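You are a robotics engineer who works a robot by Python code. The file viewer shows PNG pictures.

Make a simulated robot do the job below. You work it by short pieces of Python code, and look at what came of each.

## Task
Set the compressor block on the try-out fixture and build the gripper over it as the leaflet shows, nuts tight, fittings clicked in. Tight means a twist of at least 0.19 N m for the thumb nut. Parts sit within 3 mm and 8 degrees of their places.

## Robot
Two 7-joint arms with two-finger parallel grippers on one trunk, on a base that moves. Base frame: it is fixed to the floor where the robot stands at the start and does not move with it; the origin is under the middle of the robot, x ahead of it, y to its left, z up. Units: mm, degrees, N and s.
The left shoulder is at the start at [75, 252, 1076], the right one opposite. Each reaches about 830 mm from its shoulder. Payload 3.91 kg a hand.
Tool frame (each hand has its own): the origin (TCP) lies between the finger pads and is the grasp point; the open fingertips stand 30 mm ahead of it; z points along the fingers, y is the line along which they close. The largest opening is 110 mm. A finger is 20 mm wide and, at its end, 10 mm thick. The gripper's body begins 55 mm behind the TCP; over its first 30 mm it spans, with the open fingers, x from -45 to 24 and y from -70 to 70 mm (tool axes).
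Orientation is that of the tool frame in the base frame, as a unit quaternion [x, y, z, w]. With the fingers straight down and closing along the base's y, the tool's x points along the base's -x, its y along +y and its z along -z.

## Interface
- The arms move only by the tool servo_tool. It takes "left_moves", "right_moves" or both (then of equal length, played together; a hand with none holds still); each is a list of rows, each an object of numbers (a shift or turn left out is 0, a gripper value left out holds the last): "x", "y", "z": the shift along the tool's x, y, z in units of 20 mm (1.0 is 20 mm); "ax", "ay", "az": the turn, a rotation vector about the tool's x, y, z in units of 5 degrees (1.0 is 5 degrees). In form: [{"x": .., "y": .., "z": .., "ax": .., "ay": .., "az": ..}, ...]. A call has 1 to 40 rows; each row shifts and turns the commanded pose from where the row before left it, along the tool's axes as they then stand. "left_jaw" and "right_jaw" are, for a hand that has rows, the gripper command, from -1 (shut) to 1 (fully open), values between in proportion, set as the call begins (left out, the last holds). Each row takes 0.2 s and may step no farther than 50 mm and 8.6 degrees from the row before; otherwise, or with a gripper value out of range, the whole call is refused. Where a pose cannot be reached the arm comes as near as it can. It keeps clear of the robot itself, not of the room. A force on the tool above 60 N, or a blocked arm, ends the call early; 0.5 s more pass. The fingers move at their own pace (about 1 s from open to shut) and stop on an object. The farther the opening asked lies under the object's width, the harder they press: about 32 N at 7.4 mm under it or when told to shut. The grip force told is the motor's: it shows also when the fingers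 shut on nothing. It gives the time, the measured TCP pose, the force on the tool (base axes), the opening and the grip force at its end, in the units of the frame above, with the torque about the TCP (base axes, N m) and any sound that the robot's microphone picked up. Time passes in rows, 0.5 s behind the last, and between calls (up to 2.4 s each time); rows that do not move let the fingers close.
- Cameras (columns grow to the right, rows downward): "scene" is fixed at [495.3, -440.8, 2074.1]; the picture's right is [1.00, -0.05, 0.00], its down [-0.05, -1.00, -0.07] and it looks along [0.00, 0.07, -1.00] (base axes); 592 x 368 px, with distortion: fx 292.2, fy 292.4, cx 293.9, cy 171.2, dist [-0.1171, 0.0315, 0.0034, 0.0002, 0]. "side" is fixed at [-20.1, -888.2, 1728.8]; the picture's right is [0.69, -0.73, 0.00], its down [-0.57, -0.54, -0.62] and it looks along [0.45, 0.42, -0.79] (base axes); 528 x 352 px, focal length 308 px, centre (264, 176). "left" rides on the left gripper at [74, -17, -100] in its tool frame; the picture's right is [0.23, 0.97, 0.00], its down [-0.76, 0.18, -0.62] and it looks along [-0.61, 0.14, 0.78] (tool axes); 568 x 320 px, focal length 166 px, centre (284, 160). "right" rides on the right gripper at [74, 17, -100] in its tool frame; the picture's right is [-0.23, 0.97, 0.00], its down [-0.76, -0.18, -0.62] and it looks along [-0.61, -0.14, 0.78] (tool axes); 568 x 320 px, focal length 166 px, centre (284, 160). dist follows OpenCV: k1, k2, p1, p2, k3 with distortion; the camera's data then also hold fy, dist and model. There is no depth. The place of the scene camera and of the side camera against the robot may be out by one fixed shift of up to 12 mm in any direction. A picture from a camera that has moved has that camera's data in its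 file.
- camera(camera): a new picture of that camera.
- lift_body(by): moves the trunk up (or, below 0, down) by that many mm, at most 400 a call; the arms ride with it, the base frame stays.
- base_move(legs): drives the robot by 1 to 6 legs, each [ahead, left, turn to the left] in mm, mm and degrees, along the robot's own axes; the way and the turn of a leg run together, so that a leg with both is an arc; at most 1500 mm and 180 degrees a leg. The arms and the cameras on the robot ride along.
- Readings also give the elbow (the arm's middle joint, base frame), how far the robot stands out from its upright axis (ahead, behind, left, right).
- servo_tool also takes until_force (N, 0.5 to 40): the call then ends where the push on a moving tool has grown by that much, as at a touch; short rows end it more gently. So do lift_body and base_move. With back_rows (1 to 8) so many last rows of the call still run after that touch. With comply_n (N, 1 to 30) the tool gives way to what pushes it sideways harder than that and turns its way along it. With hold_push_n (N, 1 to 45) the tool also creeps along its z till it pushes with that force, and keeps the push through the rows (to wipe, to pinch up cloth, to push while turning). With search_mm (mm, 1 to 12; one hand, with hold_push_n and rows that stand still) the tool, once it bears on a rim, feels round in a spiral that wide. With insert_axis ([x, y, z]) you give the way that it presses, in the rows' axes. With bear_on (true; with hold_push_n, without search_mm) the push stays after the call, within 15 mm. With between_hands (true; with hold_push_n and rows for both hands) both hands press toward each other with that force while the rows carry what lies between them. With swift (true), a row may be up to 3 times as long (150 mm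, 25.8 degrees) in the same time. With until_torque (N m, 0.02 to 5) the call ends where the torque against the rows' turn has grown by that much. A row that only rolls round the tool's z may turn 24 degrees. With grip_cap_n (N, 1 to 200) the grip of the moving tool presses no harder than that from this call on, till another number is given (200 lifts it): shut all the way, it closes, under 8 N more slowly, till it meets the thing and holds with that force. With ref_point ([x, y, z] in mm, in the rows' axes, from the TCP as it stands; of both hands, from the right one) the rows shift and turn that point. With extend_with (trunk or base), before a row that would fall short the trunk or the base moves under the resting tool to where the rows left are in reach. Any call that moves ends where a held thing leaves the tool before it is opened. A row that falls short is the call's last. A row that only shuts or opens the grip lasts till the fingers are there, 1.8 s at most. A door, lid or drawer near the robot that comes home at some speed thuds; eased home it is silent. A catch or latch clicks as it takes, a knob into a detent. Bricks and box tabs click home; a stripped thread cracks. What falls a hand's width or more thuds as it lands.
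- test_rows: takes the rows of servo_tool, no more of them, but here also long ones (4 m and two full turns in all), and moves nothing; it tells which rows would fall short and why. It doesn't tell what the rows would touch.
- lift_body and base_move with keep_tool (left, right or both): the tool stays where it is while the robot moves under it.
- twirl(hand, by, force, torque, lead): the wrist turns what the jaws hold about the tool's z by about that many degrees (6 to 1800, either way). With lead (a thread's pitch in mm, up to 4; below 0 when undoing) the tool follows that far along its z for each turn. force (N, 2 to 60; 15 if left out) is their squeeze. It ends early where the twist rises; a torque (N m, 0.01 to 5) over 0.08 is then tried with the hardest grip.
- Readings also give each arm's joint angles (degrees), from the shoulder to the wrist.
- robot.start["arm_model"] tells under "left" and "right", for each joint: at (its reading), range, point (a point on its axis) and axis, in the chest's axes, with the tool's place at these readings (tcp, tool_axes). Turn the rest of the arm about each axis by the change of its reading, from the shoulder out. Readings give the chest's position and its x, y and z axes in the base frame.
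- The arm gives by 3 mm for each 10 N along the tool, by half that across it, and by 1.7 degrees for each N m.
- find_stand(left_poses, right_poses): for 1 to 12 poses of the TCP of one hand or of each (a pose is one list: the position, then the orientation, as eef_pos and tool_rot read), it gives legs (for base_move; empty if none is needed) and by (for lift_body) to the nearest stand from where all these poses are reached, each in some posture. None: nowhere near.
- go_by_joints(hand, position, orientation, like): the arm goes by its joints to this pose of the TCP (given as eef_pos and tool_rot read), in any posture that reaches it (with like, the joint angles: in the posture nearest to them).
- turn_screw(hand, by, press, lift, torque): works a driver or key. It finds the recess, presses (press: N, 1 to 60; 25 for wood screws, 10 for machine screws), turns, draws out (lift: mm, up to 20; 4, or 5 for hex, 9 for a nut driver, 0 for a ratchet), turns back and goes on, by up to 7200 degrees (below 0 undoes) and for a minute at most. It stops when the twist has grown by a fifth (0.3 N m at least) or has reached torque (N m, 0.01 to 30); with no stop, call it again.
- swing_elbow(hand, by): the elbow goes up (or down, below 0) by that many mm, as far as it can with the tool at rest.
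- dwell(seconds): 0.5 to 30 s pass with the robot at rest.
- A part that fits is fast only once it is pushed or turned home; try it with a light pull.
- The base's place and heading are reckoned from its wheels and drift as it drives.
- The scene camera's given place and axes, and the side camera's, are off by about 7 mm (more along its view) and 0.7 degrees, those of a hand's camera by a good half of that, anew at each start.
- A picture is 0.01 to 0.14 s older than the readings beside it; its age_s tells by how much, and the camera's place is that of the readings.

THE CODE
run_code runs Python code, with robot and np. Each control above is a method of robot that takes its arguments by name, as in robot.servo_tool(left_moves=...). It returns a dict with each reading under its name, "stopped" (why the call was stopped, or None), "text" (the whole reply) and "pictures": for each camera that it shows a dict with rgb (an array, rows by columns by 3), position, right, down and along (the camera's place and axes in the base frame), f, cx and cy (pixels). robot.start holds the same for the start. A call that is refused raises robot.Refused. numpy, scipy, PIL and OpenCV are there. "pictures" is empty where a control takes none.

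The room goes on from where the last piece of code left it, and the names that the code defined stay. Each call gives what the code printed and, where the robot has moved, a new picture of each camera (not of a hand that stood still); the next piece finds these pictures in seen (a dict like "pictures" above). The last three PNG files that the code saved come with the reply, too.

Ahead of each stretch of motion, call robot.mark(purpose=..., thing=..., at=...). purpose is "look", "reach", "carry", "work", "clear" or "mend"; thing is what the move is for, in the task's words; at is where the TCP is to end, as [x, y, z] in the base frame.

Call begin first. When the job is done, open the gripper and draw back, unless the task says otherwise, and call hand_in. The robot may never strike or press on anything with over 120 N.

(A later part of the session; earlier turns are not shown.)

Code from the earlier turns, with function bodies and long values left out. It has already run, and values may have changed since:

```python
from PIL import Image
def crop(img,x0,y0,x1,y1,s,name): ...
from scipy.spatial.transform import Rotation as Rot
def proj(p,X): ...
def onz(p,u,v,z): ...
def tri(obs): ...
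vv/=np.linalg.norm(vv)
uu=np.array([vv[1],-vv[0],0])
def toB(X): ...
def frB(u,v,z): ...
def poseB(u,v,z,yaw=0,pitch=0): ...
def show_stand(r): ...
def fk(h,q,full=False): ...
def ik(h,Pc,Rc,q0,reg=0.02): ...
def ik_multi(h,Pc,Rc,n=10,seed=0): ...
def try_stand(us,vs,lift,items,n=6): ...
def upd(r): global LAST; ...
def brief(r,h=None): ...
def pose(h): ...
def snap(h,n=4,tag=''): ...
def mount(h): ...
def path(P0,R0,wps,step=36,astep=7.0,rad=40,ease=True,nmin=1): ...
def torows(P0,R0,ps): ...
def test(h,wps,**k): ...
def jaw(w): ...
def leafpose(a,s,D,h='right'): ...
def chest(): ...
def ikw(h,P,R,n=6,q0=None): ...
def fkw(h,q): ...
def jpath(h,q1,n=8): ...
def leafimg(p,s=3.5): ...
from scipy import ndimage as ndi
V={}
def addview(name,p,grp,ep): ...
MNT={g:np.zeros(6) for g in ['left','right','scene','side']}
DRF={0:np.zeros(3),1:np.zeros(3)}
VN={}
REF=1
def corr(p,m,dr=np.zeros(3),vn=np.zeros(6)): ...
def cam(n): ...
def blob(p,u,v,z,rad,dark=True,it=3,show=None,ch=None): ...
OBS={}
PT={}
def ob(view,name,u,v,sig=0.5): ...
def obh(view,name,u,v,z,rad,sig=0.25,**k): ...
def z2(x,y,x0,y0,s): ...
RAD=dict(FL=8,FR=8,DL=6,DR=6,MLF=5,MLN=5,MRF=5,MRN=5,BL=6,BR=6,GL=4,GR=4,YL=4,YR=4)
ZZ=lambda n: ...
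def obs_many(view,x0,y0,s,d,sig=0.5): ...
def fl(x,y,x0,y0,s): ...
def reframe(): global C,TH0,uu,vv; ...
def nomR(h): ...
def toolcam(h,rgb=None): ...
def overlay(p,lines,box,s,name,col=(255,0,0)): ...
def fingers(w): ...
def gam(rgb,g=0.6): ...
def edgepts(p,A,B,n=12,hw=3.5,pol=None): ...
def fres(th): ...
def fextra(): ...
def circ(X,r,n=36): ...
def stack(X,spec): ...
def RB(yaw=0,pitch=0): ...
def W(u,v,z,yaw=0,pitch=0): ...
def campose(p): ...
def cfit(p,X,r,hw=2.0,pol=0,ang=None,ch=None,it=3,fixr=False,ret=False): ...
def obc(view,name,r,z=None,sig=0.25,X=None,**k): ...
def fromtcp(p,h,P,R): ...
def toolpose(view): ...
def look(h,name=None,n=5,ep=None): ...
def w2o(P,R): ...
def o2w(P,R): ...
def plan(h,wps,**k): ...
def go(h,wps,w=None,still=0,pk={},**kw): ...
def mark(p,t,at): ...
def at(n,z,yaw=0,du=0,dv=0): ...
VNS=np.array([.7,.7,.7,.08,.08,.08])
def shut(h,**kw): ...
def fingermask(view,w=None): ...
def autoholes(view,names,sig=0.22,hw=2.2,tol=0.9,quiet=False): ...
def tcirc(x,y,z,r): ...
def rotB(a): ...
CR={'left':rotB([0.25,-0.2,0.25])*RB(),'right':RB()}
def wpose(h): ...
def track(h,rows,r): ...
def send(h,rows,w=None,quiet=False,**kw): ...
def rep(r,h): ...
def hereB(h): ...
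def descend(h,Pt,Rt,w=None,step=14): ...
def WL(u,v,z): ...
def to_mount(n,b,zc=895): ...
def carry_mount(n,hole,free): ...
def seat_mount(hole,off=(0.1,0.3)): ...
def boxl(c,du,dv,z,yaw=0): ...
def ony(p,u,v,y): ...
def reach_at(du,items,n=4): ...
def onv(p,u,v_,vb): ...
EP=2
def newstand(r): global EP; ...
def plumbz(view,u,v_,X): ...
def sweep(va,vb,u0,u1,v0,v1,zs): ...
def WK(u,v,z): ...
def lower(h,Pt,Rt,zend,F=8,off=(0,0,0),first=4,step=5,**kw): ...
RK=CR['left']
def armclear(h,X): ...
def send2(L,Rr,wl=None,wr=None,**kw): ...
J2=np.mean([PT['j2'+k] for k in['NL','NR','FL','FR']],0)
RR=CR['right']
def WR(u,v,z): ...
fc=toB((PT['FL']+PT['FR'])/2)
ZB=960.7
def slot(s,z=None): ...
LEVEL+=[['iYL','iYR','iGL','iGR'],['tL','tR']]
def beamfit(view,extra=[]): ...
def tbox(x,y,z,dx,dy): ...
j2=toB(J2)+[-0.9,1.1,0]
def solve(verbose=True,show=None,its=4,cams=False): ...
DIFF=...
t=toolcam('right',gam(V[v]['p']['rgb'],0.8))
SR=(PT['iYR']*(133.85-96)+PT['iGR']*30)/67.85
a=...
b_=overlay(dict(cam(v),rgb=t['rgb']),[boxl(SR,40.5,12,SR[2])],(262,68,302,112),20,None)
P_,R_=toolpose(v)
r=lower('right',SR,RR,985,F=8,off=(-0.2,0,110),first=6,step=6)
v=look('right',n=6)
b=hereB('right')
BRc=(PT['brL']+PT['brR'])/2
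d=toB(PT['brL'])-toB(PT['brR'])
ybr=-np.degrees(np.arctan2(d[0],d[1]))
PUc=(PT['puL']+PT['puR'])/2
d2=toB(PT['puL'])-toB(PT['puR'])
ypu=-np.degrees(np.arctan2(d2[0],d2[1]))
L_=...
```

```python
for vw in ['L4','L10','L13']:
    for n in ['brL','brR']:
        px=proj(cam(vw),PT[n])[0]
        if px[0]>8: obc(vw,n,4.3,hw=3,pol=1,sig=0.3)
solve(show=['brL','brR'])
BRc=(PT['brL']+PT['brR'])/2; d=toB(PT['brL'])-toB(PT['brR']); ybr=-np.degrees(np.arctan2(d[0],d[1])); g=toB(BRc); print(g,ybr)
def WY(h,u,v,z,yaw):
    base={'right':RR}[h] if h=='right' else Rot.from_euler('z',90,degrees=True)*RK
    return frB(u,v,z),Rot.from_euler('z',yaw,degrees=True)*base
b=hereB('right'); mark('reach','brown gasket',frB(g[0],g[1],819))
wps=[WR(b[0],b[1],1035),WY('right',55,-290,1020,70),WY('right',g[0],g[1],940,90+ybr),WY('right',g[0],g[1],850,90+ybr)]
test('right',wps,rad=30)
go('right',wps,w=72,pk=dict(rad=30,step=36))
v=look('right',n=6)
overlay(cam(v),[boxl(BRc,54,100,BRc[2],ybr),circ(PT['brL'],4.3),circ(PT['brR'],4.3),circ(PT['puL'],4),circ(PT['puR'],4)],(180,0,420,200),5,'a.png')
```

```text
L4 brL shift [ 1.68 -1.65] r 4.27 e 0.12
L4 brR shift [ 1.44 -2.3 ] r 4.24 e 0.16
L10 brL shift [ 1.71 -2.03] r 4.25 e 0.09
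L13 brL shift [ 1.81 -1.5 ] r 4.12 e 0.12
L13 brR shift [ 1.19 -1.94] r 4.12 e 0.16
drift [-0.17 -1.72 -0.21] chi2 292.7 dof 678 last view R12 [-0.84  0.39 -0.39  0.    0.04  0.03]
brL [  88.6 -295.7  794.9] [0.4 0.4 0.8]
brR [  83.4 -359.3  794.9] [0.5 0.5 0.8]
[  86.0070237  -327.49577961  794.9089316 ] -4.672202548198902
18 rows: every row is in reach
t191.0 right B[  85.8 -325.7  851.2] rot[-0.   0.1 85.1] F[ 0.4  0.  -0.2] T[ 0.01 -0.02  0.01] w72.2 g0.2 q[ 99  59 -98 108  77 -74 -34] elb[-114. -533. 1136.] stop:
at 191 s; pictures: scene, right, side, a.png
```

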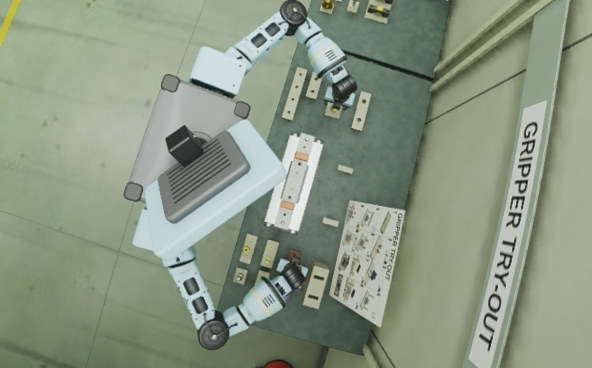

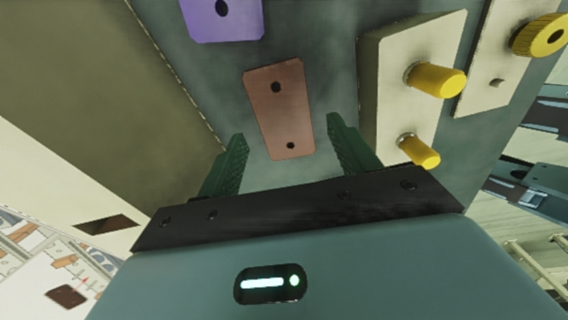

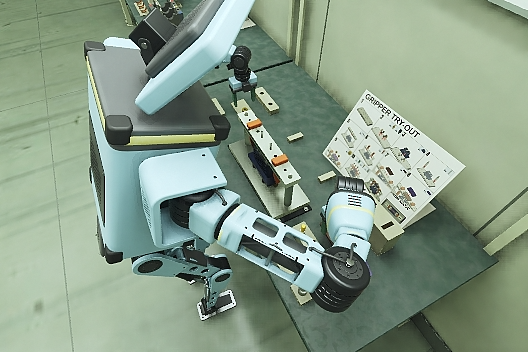

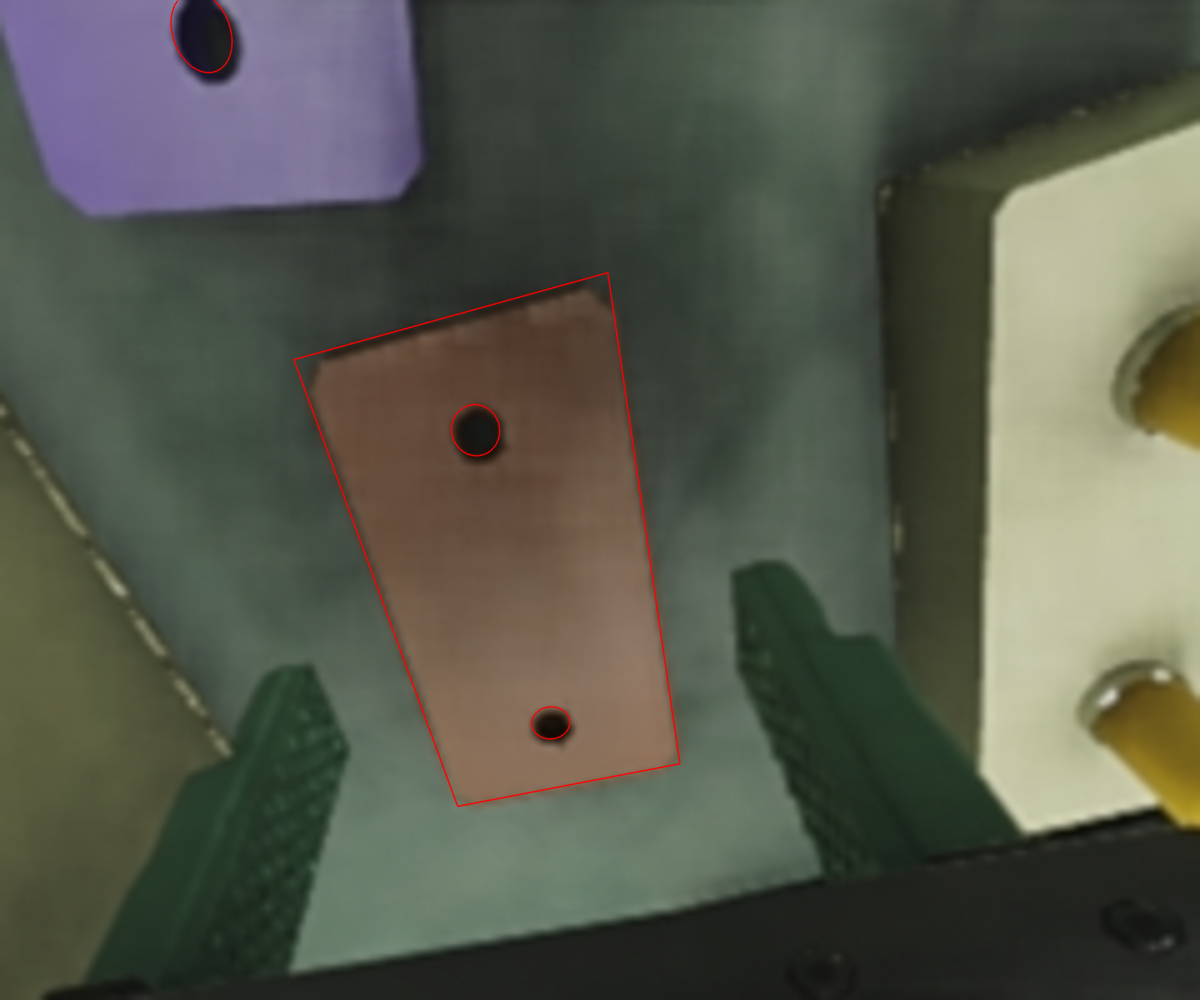

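```python
autoholes(v,['brL','brR'],hw=2.5,tol=1.5); solve(show=['brL','brR'])
BRc=(PT['brL']+PT['brR'])/2; g=toB(BRc); print(g,hereB('right'))
Rg=CR['right']
descend('right',frB(g[0],g[1],g[2]+24.0),Rg,step=12)
r=shut('right'); assert 47<r['right_width']<55
v=look('right',n=6); vg=v
t=toolcam('right',V[v]['p']['rgb']); overlay(t,[tcirc(32,0,24,4.3),tcirc(-32,0,24,4.3),tbox(0,0,24,97,52)],(200,30,400,200),6,'a.png')
```

```text
R13 brL d[-0.1  1.2] r4.3 e0.05; brR d[-0.3  1.1] r4.6 e0.08
drift [-0.28 -1.86 -0.2 ] chi2 294.1 dof 682 last view R13 [-0.05 -0.49 -0.2  -0.02  0.    0.  ]
brL [  88.4 -295.7  795.2] [0.4 0.4 0.8]
brR [  83.2 -359.1  795.3] [0.4 0.4 0.8]
[  85.7992807  -327.38728646  795.25371723] [  85.23041928 -325.6963896   851.62587235]
t192.1 right B[  87.2 -328.6  817.3] rot[ 0.1  0.1 85.1] F[-0.4 -0.1  0.1] T[0.   0.02 0.  ] w72.2 g0.0 q[ 95  57 -99 104  75 -70 -35] elb[-114. -530. 1116.] stop:
t193.2 right B[  87.3 -328.6  817.5] rot[-0.   0.2 85.1] F[-0.2  1.2 -0.3] T[-0.   -0.02 -0.03] w53.1 g32.1 q[ 95  57 -99 104  75 -70 -34] elb[-115. -529. 1118.] stop:
at 193 s; pictures: scene, right, side, a.png
```

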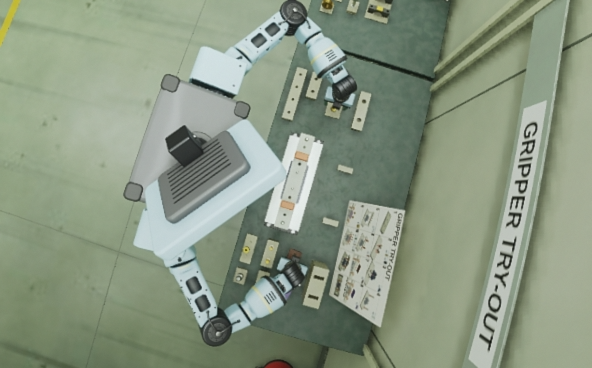

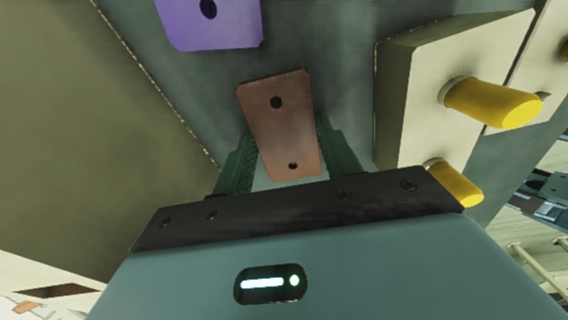

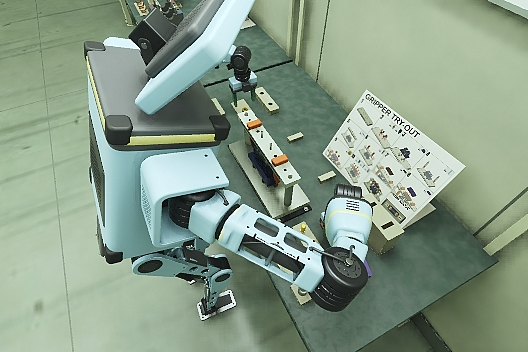

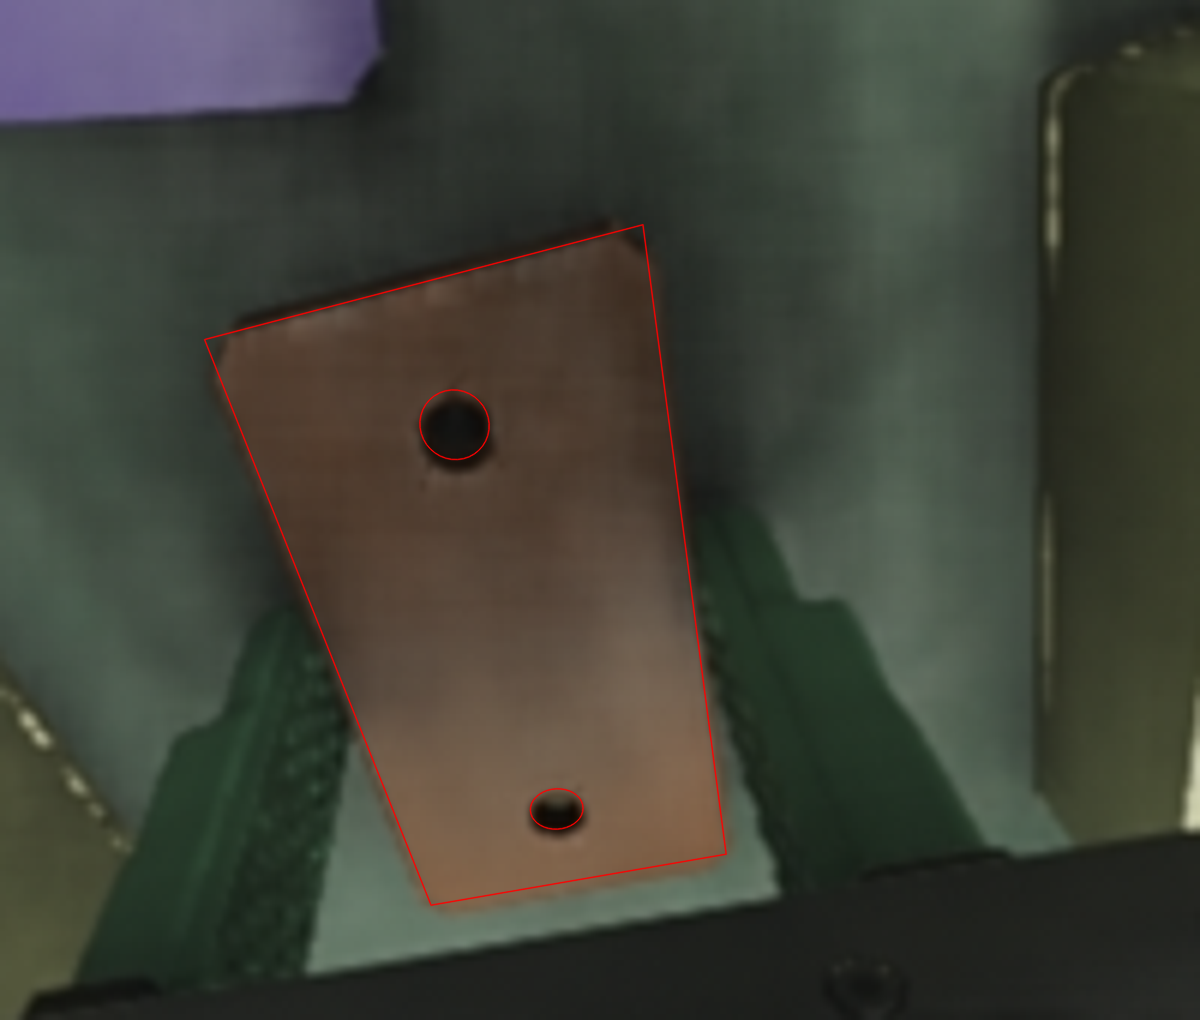

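```python
SC=(PT['sL']+PT['sR'])/2; s=toB(SC); mark('carry','brown gasket',frB(s[0],s[1],990))
R90=Rot.from_euler('z',90.1,degrees=True)*RR
go('right',[(frB(g[0],g[1],905),Rg),(frB(78,-300,1042),R90),(frB(s[0],s[1]-25,1042),R90),(frB(s[0],s[1],1033),R90)],pk=dict(rad=40,step=34))
v=look('right',n=6); autoholes(v,['iYR','iGR'],hw=2.5,tol=1.2)
def plate_in_hand(v,z0=24,r=4.4,ax='x',rough=(0,0)):
    t=toolcam(V[v]['grp'],V[v]['p']['rgb']); e=np.array([1,0,0.]) if ax=='x' else np.array([0,1,0.]); px=[]
    for s_ in(1,-1):
        X,r_,er=cfit(t,np.array([rough[0],rough[1],z0])+32*s_*e,r,hw=2.0,pol=0); px.append(proj(t,X)[0]); print(X.round(2),round(r_,2),round(er,2))
    z=min(np.arange(z0-4,z0+4,0.05),key=lambda z:abs(np.linalg.norm(onz(t,*px[0],z)-onz(t,*px[1],z))-64)); A,B=onz(t,*px[0],z),onz(t,*px[1],z); return A,B
print(plate_in_hand(vg)); A,B=plate_in_hand(v); print(A,B)
overlay(cam(v),[circ(PT[n],RAD[n]) for n in['iYR','iGR','sL','sR']]+[boxl(frB(-0.5,0.9,0),56,370,960.3)],(200,0,400,200),6,'a.png')
```

```text
t197.2 right B[  -1.5    1.4 1032.1] rot[-0.3  0.2 90. ] F[-0.9  0.8 -1. ] T[-0.03 -0.04  0.02] w53.1 g31.9 q[118  12 -89 111  96 -90   9] elb[  19. -302. 1220.] stop:
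R15 iYR d[1.1 0.4] r6.0 e0.05
[30.66 -0.06 24.  ] 4.6 0.08
[-33.27  -0.16  24.  ] 4.38 0.08
(array([30.61142895, -0.07351545, 24.15      ]), array([-33.39817216,  -0.17746771,  24.15      ]))
[30.75 -0.03 24.  ] 4.75 0.09
[-33.13  -0.27  24.  ] 4.44 0.12
[30.66484694 -0.05954416 24.25      ] [-33.34569017  -0.29698841  24.25      ]
at 197 s; pictures: scene, right, side, a.png
```

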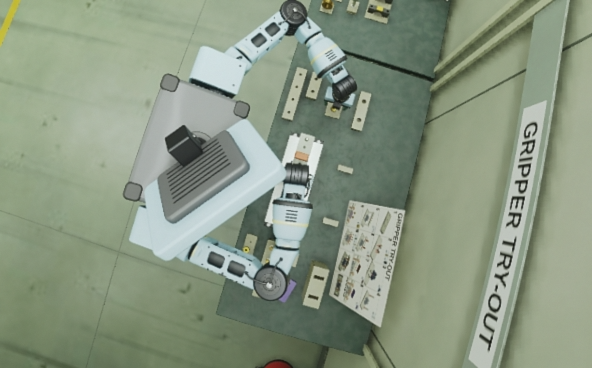

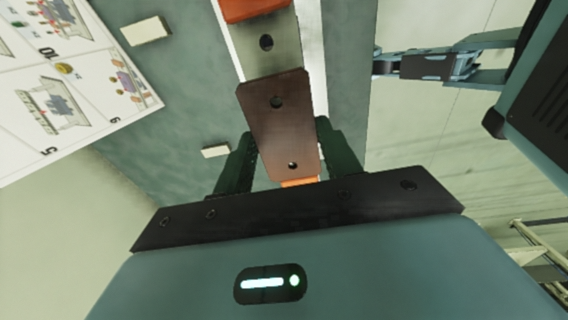

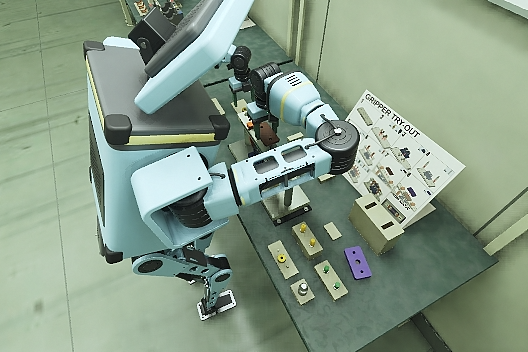

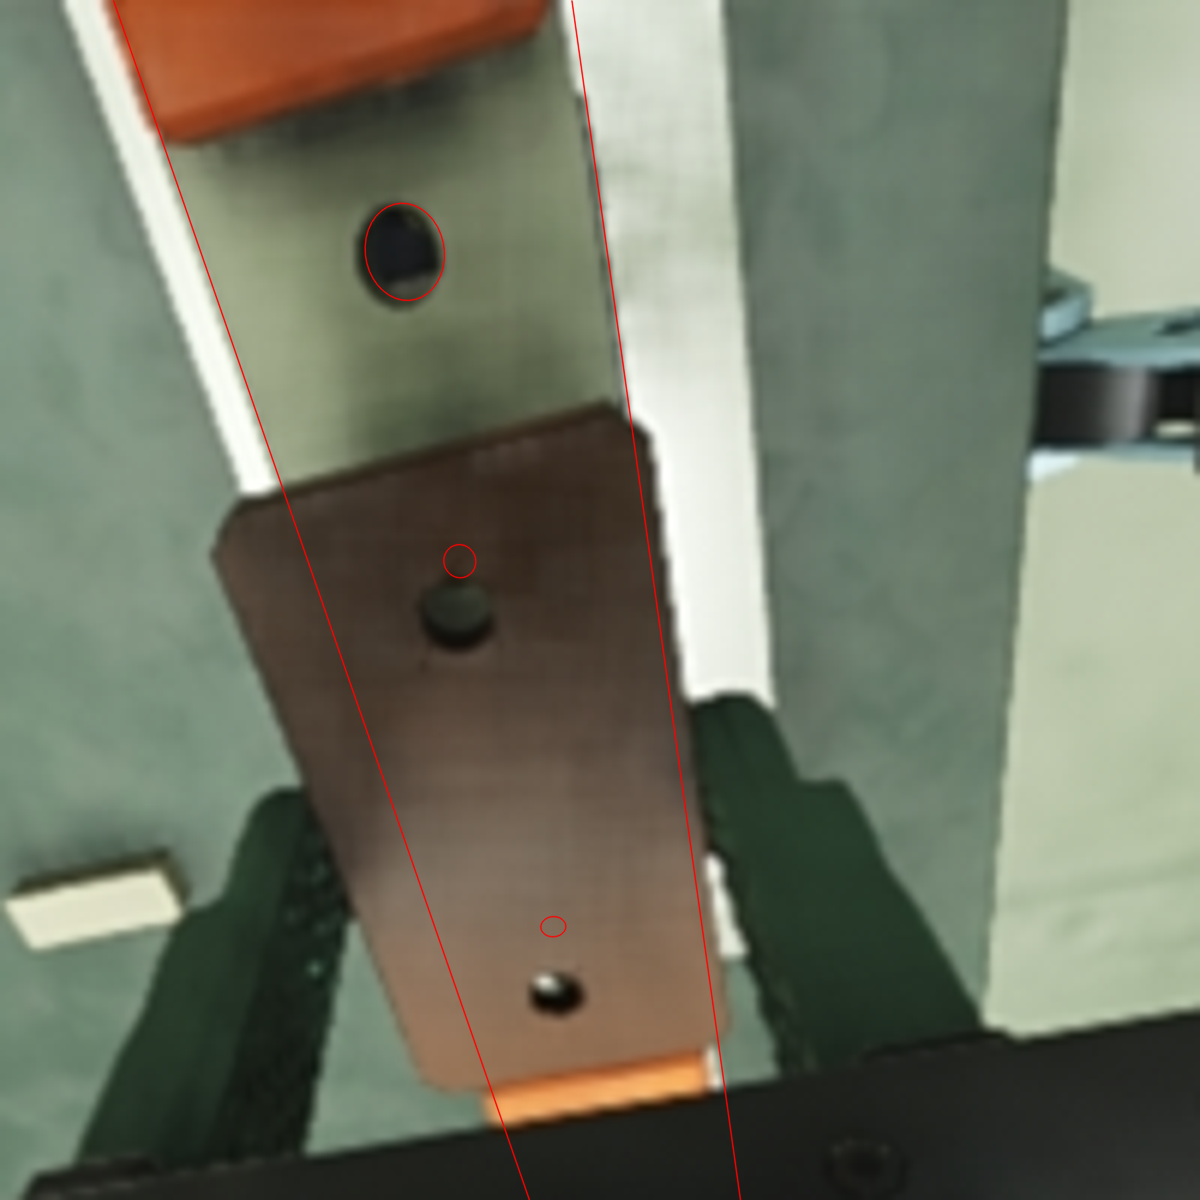

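```python
solve(show=['sL','sR']); P_,R_=toolpose(v); print(toB(P_),[R_.inv().apply(PT[n]-P_).round(2) for n in['sR','sL']])
SC=(PT['sL']+PT['sR'])/2; off=(A+B)/2+[0,0,6]
r=lower('right',SC,CR['right'],984,F=6,off=off,first=3)
v=look('right',n=6); autoholes(v,['iYR'],hw=2.5,tol=1.2); solve(show=[]); print(hereB('right')); print(plate_in_hand(v,rough=(-1.3,0)))
crop(gam(V[v]['p']['rgb'],0.8),200,0,400,200,6,'a.png')
```

```text
drift [-0.31 -1.86 -0.2 ] chi2 295.7 dof 684 last view R15 [-0.77 -0.02 -0.08 -0.    0.03 -0.  ]
sL [ -0.6  32.9 991.5] [0.5 0.4 0.9]
sR [ -0.5 -31.1 991.5] [0.5 0.4 0.9]
[  -1.39605592    0.87191231 1032.49629725] [array([31.78, -0.8 , 41.19]), array([-32.23,  -0.75,  40.87])]
t200.1 right B[  0.5  -0.8 991.2] rot[-0.3  0.1 90. ] F[1.  0.5 0.8] T[ 0.   -0.01  0.  ] w53.1 g32.1 q[114  12 -93 111  91 -88   9] elb[  19. -306. 1198.] stop:stopped in row 12 (right hand): the force on the tool changed by as much as was asked; the
R16 iYR d[-0.4  0.3] r6.1 e0.04
drift [-0.33 -1.89 -0.2 ] chi2 296.2 dof 686 last view R16 [ 0.23 -0.29  0.02 -0.01 -0.01 -0.  ]
[ -0.09271818  -0.81446323 992.78298633]
[30.85 -0.14 24.  ] 4.65 0.19
[-33.67  -0.11  24.  ] 4.69 0.18
(array([31.18164768, -0.02002812, 23.        ]), array([-32.82701139,   0.01159335,  23.        ]))
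at 200 s; pictures: scene, right, side, a.png
```

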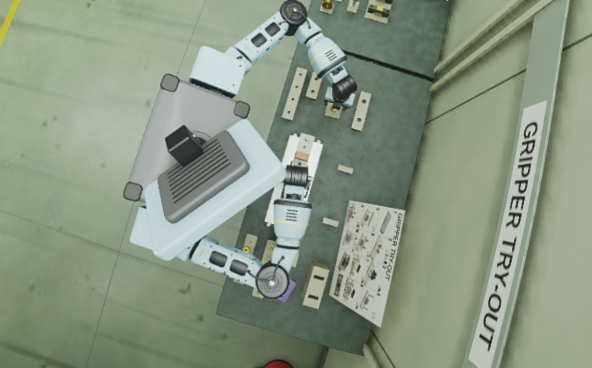

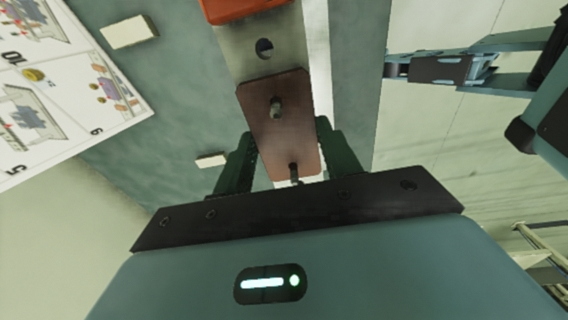

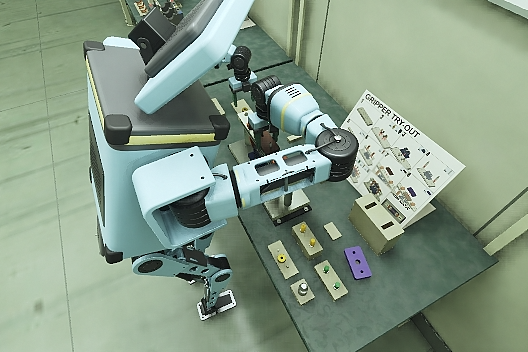

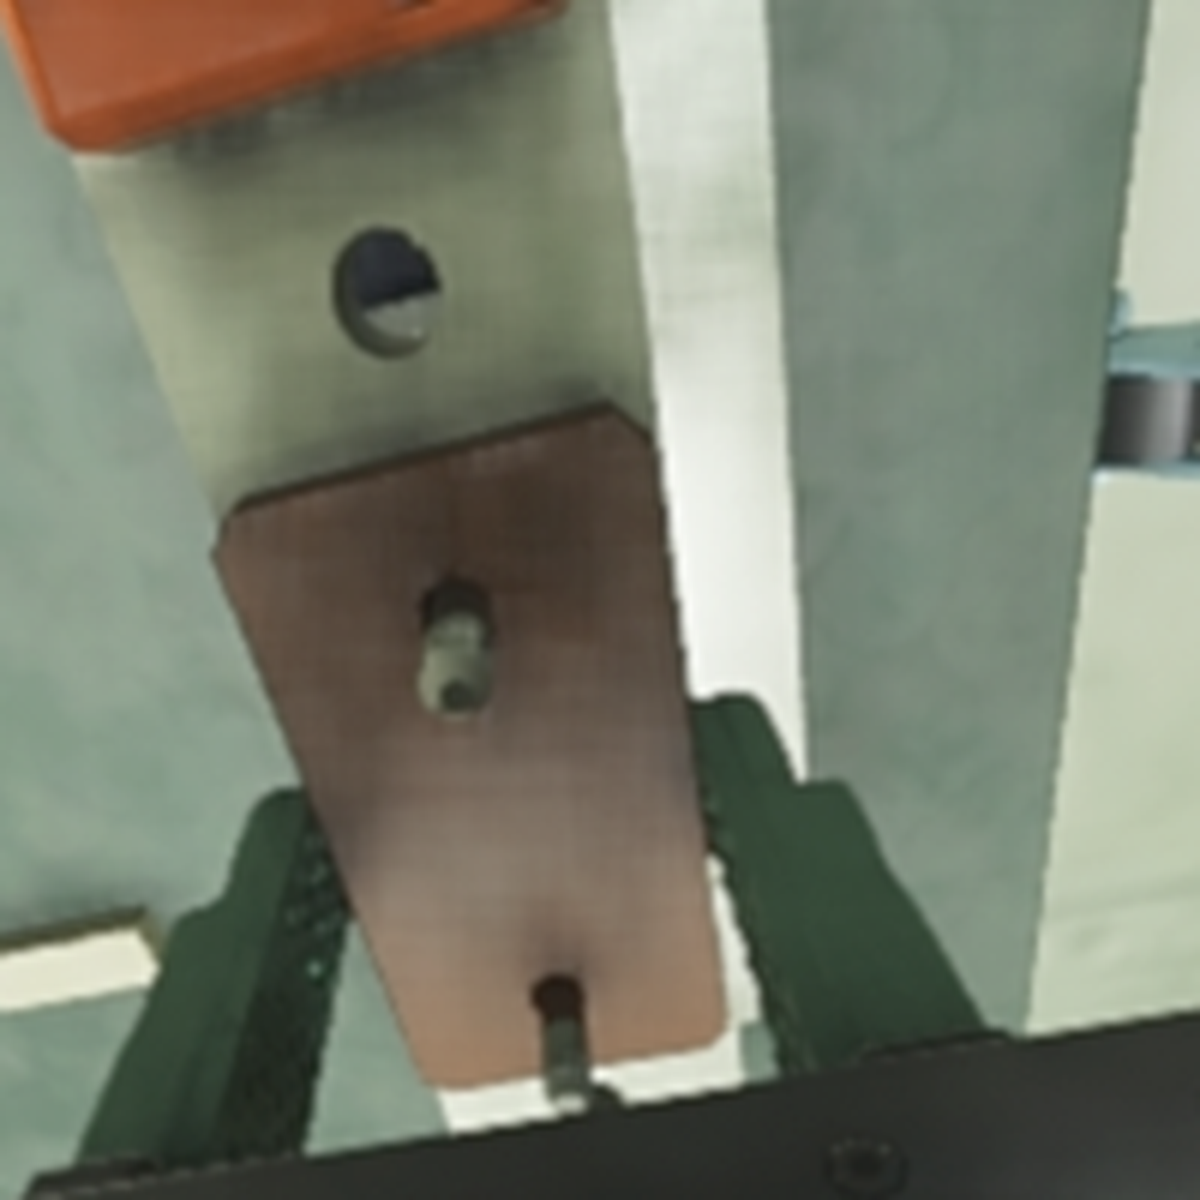

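```python
b=hereB('right'); mark('clear','brown gasket',frB(b[0],b[1],1035))
send('right',[{}],w=70)
PUc=(PT['puL']+PT['puR'])/2; d2=toB(PT['puL'])-toB(PT['puR']); ypu=-np.degrees(np.arctan2(d2[0],d2[1])); g=toB(PUc); print(g,ypu)
mark('reach','purple cover',frB(g[0],g[1],819))
wps=[(frB(b[0],b[1],1042),CR['right']),WY('right',60,-330,1025,10),WY('right',g[0],g[1],935,ypu),WY('right',g[0],g[1],852,ypu)]
go('right',wps,w=110,pk=dict(rad=35,step=38))
v=look('right',n=6); autoholes(v,['puL','puR'],hw=2.5,tol=1.5); solve(show=['puL','puR']); print(hereB('right'))
PUc=(PT['puL']+PT['puR'])/2
overlay(cam(v),[boxl(PUc,52,97,PUc[2],ypu),boxl(PUc,52,97,PUc[2]-12,ypu),circ(PT['puL'],4.3),circ(PT['puR'],4.3),circ(PUc,7)],(180,50,420,180),6,'a.png')
```

```text
t200.7 right B[  0.4  -0.9 991.1] rot[-0.3  0.1 90. ] F[-0.2 -0.8  0.3] T[-0.03 -0.02 -0.02] w69.9 g0.0 q[114  12 -93 111  91 -87   9] elb[  19. -306. 1198.] stop:
[  91.93554652 -450.16781412  800.02969153] -15.302578749714595
t205.3 right B[  94.7 -451.5  853.8] rot[ -0.1   0.1 -15.3] F[-0.3  0.4 -0.6] T[-0.01 -0.01  0.03] w110.1 g0.1 q[ 102   69 -101   98   83  -70   45] elb[-164. -568. 1150.] stop:
R17 puL d[ 0.6 -1. ] r4.1 e0.04; puR d[ 0.6 -0.9] r4.1 e0.06
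drift [-0.34 -1.82 -0.21] chi2 297.8 dof 690 last view R17 [-0.14  0.68 -0.14  0.02  0.01  0.01]
puL [ 100.5 -419.4  800. ] [0.5 0.5 1. ]
puR [  83.5 -481.2  800. ] [0.5 0.6 1. ]
[  94.49424815 -450.51065941  853.33956782]
at 205 s; pictures: scene, right, side, a.png
```

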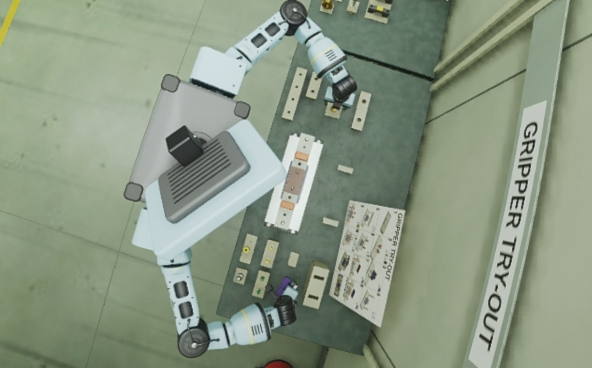

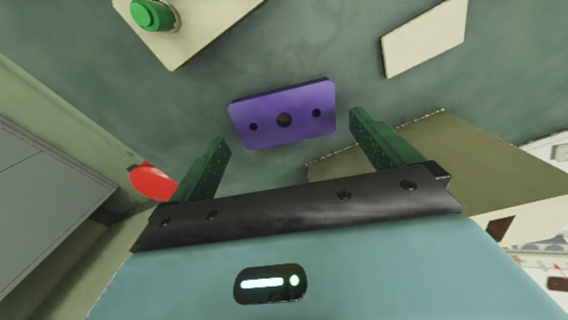

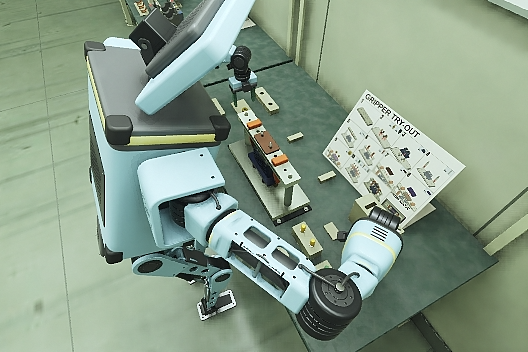

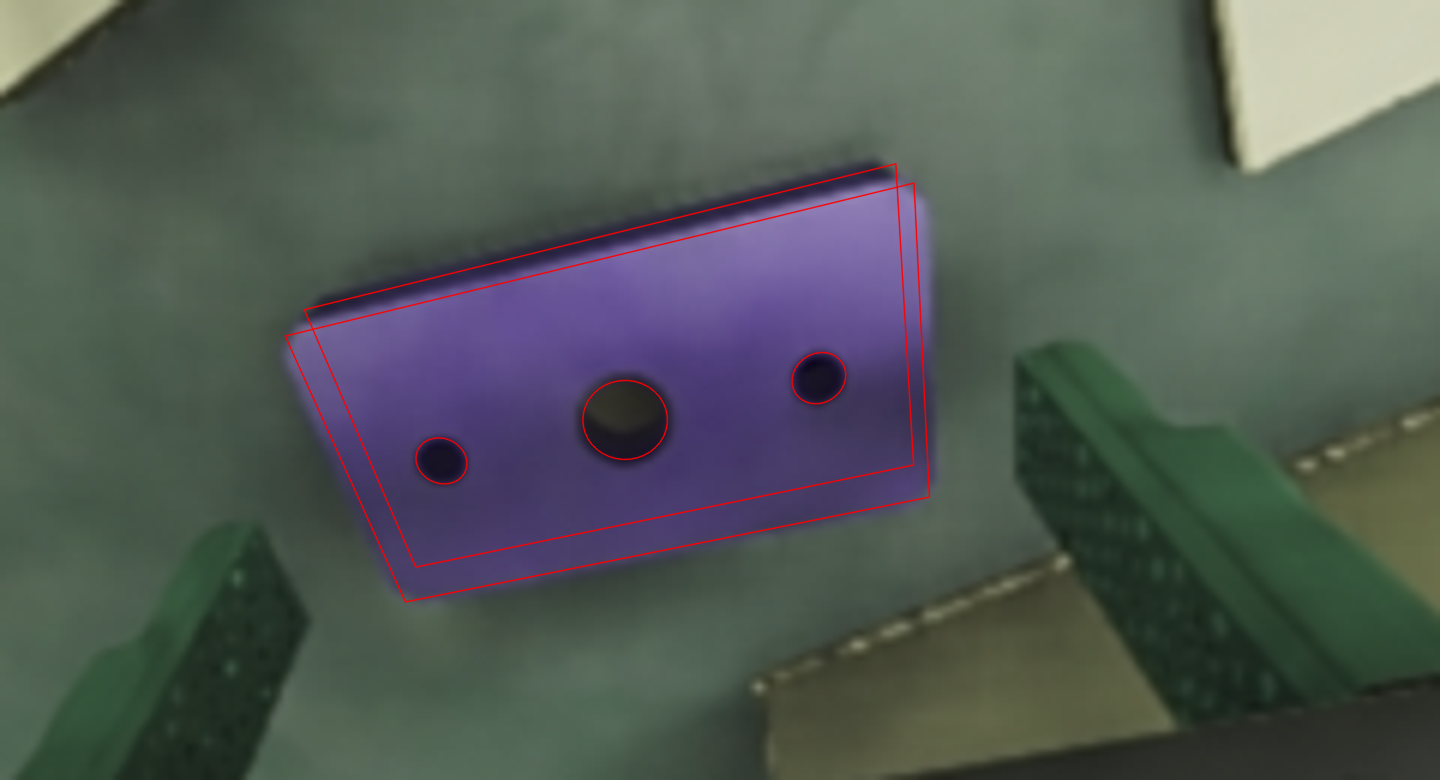

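```python
g=toB(PUc); Rg=CR['right']
descend('right',frB(g[0],g[1],819),Rg,step=11)
r=shut('right'); assert 95<r['right_width']<102
s=toB(SC); mark('carry','purple cover',frB(s[0],s[1],997))
go('right',[(frB(g[0],g[1],910),Rg),WR(70,-320,1042),WR(s[0],s[1]-25,1042),WR(s[0],s[1],1033)],pk=dict(rad=40,step=36))
v=look('right',n=6); autoholes(v,['iYR','iGR','iYL','iGL'],hw=2.5,tol=1.2)
A,B=plate_in_hand(v,z0=19,r=4.2,ax='y'); print(A,B)
overlay(cam(v),[circ(PT[n],RAD[n]) for n in['iYR','iGR','iYL','iGL','sL','sR','tL','tR']]+[boxl(frB(-0.5,0.9,0),56,370,960.3)],(100,40,480,200),4,'a.png')
```

```text
t206.7 right B[  89.9 -450.5  819.2] rot[ -0.2  -0.  -15.2] F[0.1 0.8 0.2] T[0.01 0.03 0.04] w110.1 g0.1 q[  98   68 -102   95   82  -66   45] elb[-163. -564. 1140.] stop:
t207.6 right B[  89.9 -450.3  819.1] rot[ -0.1  -0.  -15.2] F[-0.   0.3  0.1] T[ 0.01 -0.03 -0.01] w99.5 g32.1 q[  98   68 -102   95   82  -66   45] elb[-163. -564. 1140.] stop:
t211.8 right B[  -3.5    1.  1033.1] rot[-0.1 -0.1 -0.2] F[ 0.2 -0.3 -2. ] T[ 0.04 -0.02  0.03] w99.4 g32.2 q[120  12 -91 111  98 -88  99] elb[  17. -305. 1227.] stop:
R18 iGR d[0.6 0.1] r4.6 e0.06; iGL d[0.2 0.3] r4.5 e0.07
[-1.24 31.92 19.  ] 4.2 0.05
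[ -1.03 -32.15  19.  ] 4.21 0.04
[-1.15190817 31.89791592 18.85      ] [ -0.94253896 -32.09354216  18.85      ]
at 212 s; pictures: scene, right, side, a.png
```

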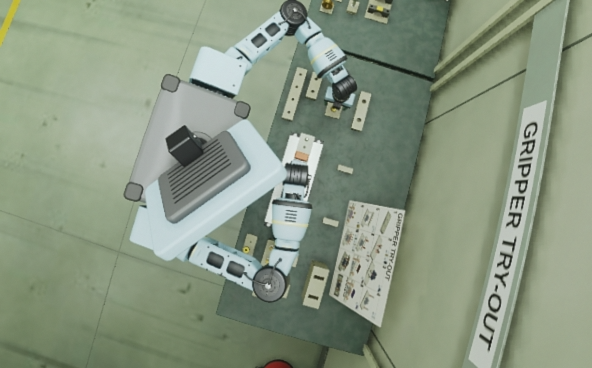

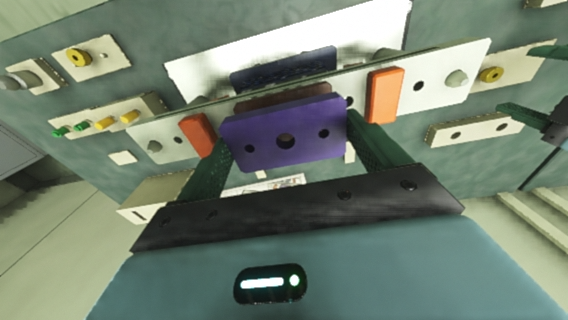

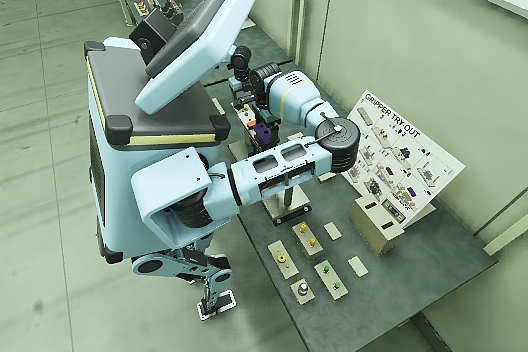

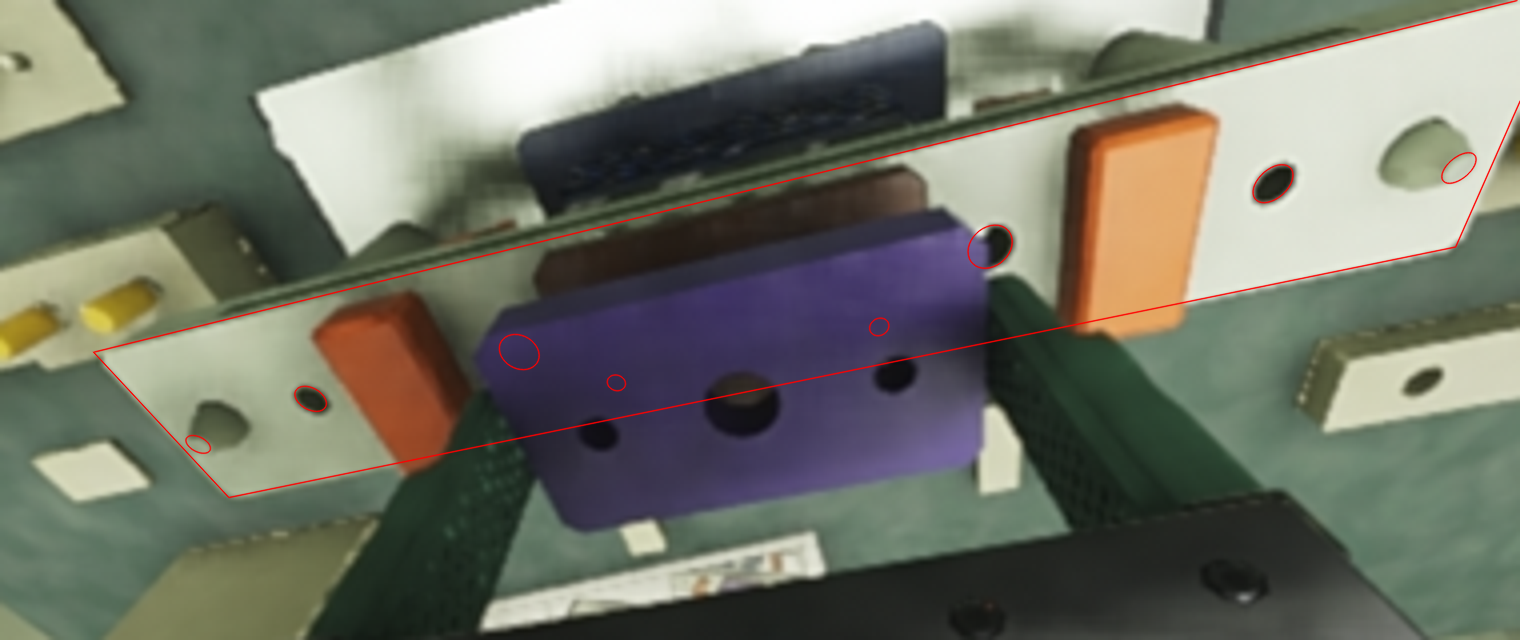

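```python
solve(show=[]); P_,R_=toolpose(v); print(toB(P_),[R_.inv().apply(PT[n]-P_).round(2) for n in['sL','sR']])
SC=(PT['sL']+PT['sR'])/2; off=(A+B)/2+[0,0,12]
r=lower('right',SC,CR['right'],990,F=7,off=off,first=3)
v=look('right',n=6); autoholes(v,['iGR','iGL'],hw=2.5,tol=1.2); solve(show=[]); print(hereB('right'))
crop(gam(V[v]['p']['rgb'],0.8),180,60,400,200,6,'a.png')
```

```text
drift [-0.35 -1.82 -0.21] chi2 298.5 dof 694 last view R18 [-0.27 -0.11 -0.08  0.01  0.01 -0.04]
[  -2.4063583     0.34264803 1033.05569512] [array([-1.69, 32.74, 41.37]), array([ -1.73, -31.27,  41.56])]
t214.5 right B[ -0.6   1.3 999.9] rot[ 0.  0. -0.] F[ 1.3  1.5 -1.6] T[-0.05  0.02  0.03] w99.4 g32.0 q[117  12 -93 111  94 -86  99] elb[  19. -306. 1209.] stop:stopped in row 11 (right hand): the force on the tool changed by as much as was asked; the
R19 iGR d[-0.7 -1.1] r4.7 e0.06; iGL d[ 0.  -0.7] r4.7 e0.07
drift [-0.33 -1.81 -0.21] chi2 301.4 dof 698 last view R19 [ 0.48  0.51 -0.14  0.01 -0.01  0.07]
[  -0.90573953    1.43611254 1001.48046968]
at 214 s; pictures: scene, right, side, a.png
```

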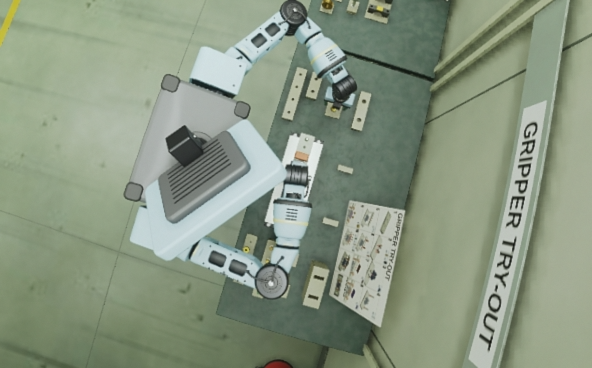

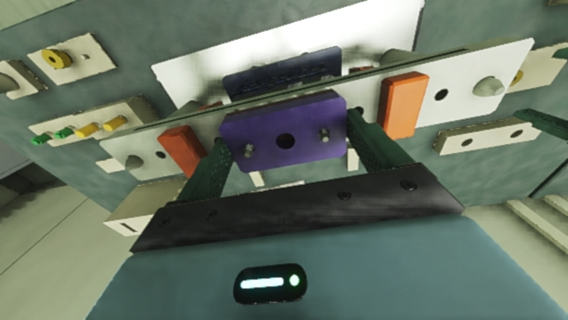

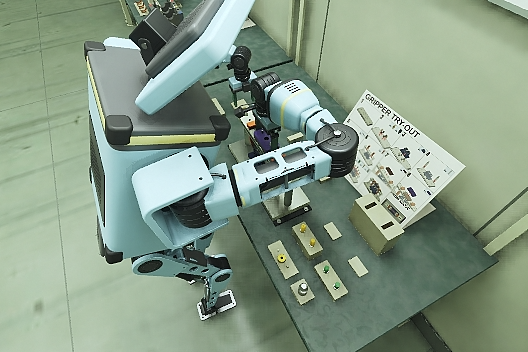

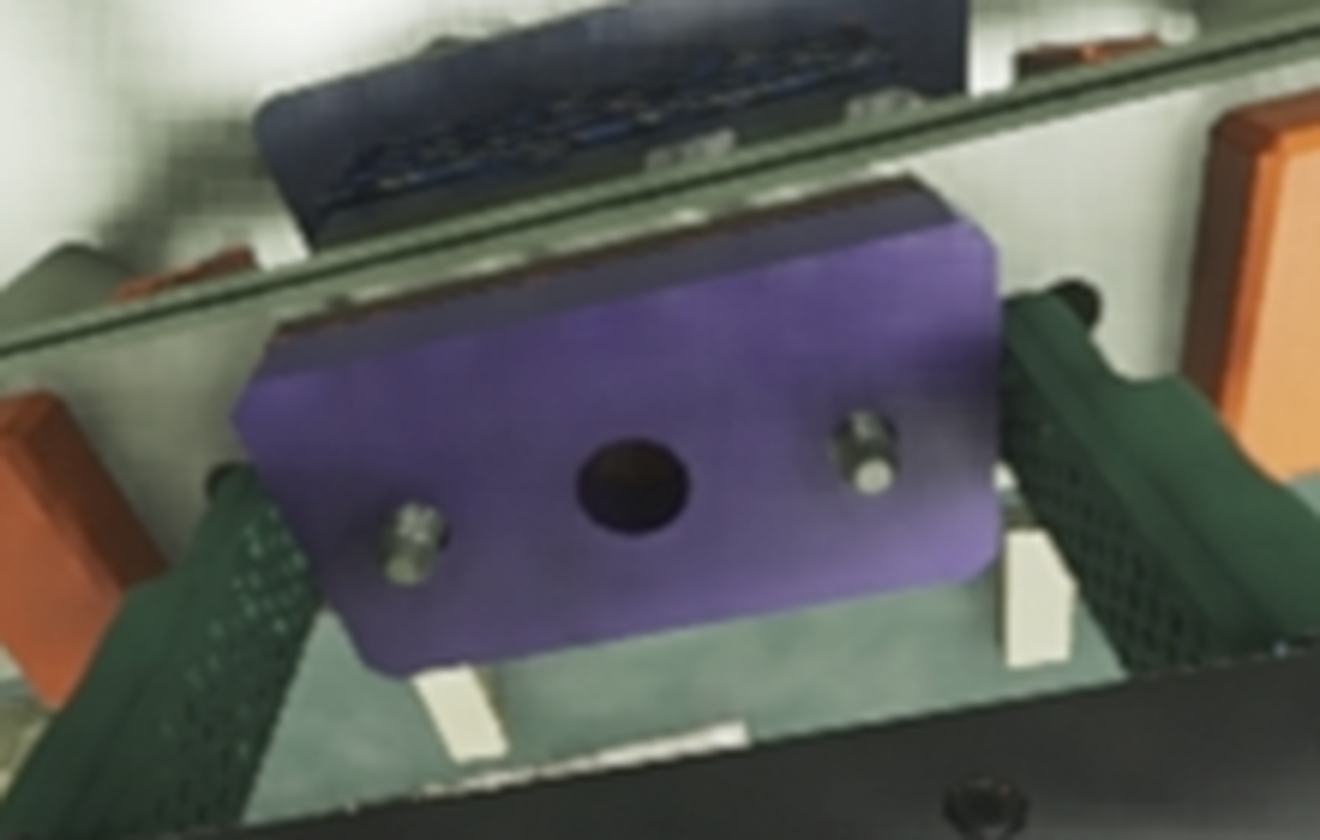

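```python
t=toolcam('right',gam(V[v]['p']['rgb'],0.6)); P_,R_=toolpose(v)
g_=t['rgb'].astype(float)
for y in(-20,0,20):
    zs=np.arange(14,50,1.0); px=proj(t,[(25.95,y,z) for z in zs]); col=np.stack([ndi.map_coordinates(g_[...,k],[px[:,1],px[:,0]],order=1) for k in range(3)],1)
    print(y,[(int(z),*c.round().astype(int).tolist()) for z,c in zip(zs[::2],col[::2])])
print('beam top in tool z',R_.inv().apply(frB(-0.5,0.9,960.3)-P_))
overlay(t,[[(25.95,-44,z),(25.95,44,z)] for z in(18.85,32.85,40.85)],(260,80,345,125),16,'a.png')
pp=dict(cam('L4'),rgb=gam(V['L4']['p']['rgb']))
overlay(pp,[boxl(BRc,54,100,795.2,ybr),boxl(BRc,54,100,787.2,ybr),boxl(PUc,54,100,800,ypu),boxl(PUc,54,100,787,ypu)],(0,85,135,170),10,'b.png')
```

```text
-20 [(14, 99, 89, 127), (16, 99, 90, 126), (18, 97, 90, 122), (20, 90, 86, 111), (22, 87, 86, 105), (24, 88, 88, 104), (26, 88, 88, 104), (28, 90, 89, 102), (30, 91, 89, 100), (32, 90, 87, 94), (34, 83, 79, 79), (36, 81, 77, 70), (38, 85, 84, 72), (40, 105, 106, 91), (42, 129, 133, 116), (44, 146, 152, 133), (46, 144, 152, 131), (48, 132, 141, 119)]
0 [(14, 103, 93, 137), (16, 103, 94, 135), (18, 100, 93, 128), (20, 93, 88, 114), (22, 90, 88, 105), (24, 90, 90, 102), (26, 91, 91, 102), (28, 92, 91, 101), (30, 91, 89, 98), (32, 85, 82, 87), (34, 82, 77, 76), (36, 82, 78, 70), (38, 88, 86, 71), (40, 116, 119, 102), (42, 150, 155, 138), (44, 158, 165, 147), (46, 151, 159, 139), (48, 138, 148, 125)]
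20 [(14, 108, 96, 141), (16, 109, 99, 141), (18, 103, 97, 131), (20, 93, 90, 115), (22, 91, 89, 108), (24, 91, 91, 105), (26, 91, 91, 104), (28, 93, 92, 105), (30, 93, 92, 102), (32, 90, 87, 92), (34, 85, 80, 79), (36, 85, 81, 73), (38, 89, 86, 74), (40, 101, 101, 87), (42, 113, 117, 101), (44, 121, 128, 110), (46, 125, 134, 114), (48, 130, 141, 119)]
beam top in tool z [-0.28950581 -0.50072907 41.18189628]
at 214 s; pictures: a.png, b.png
```

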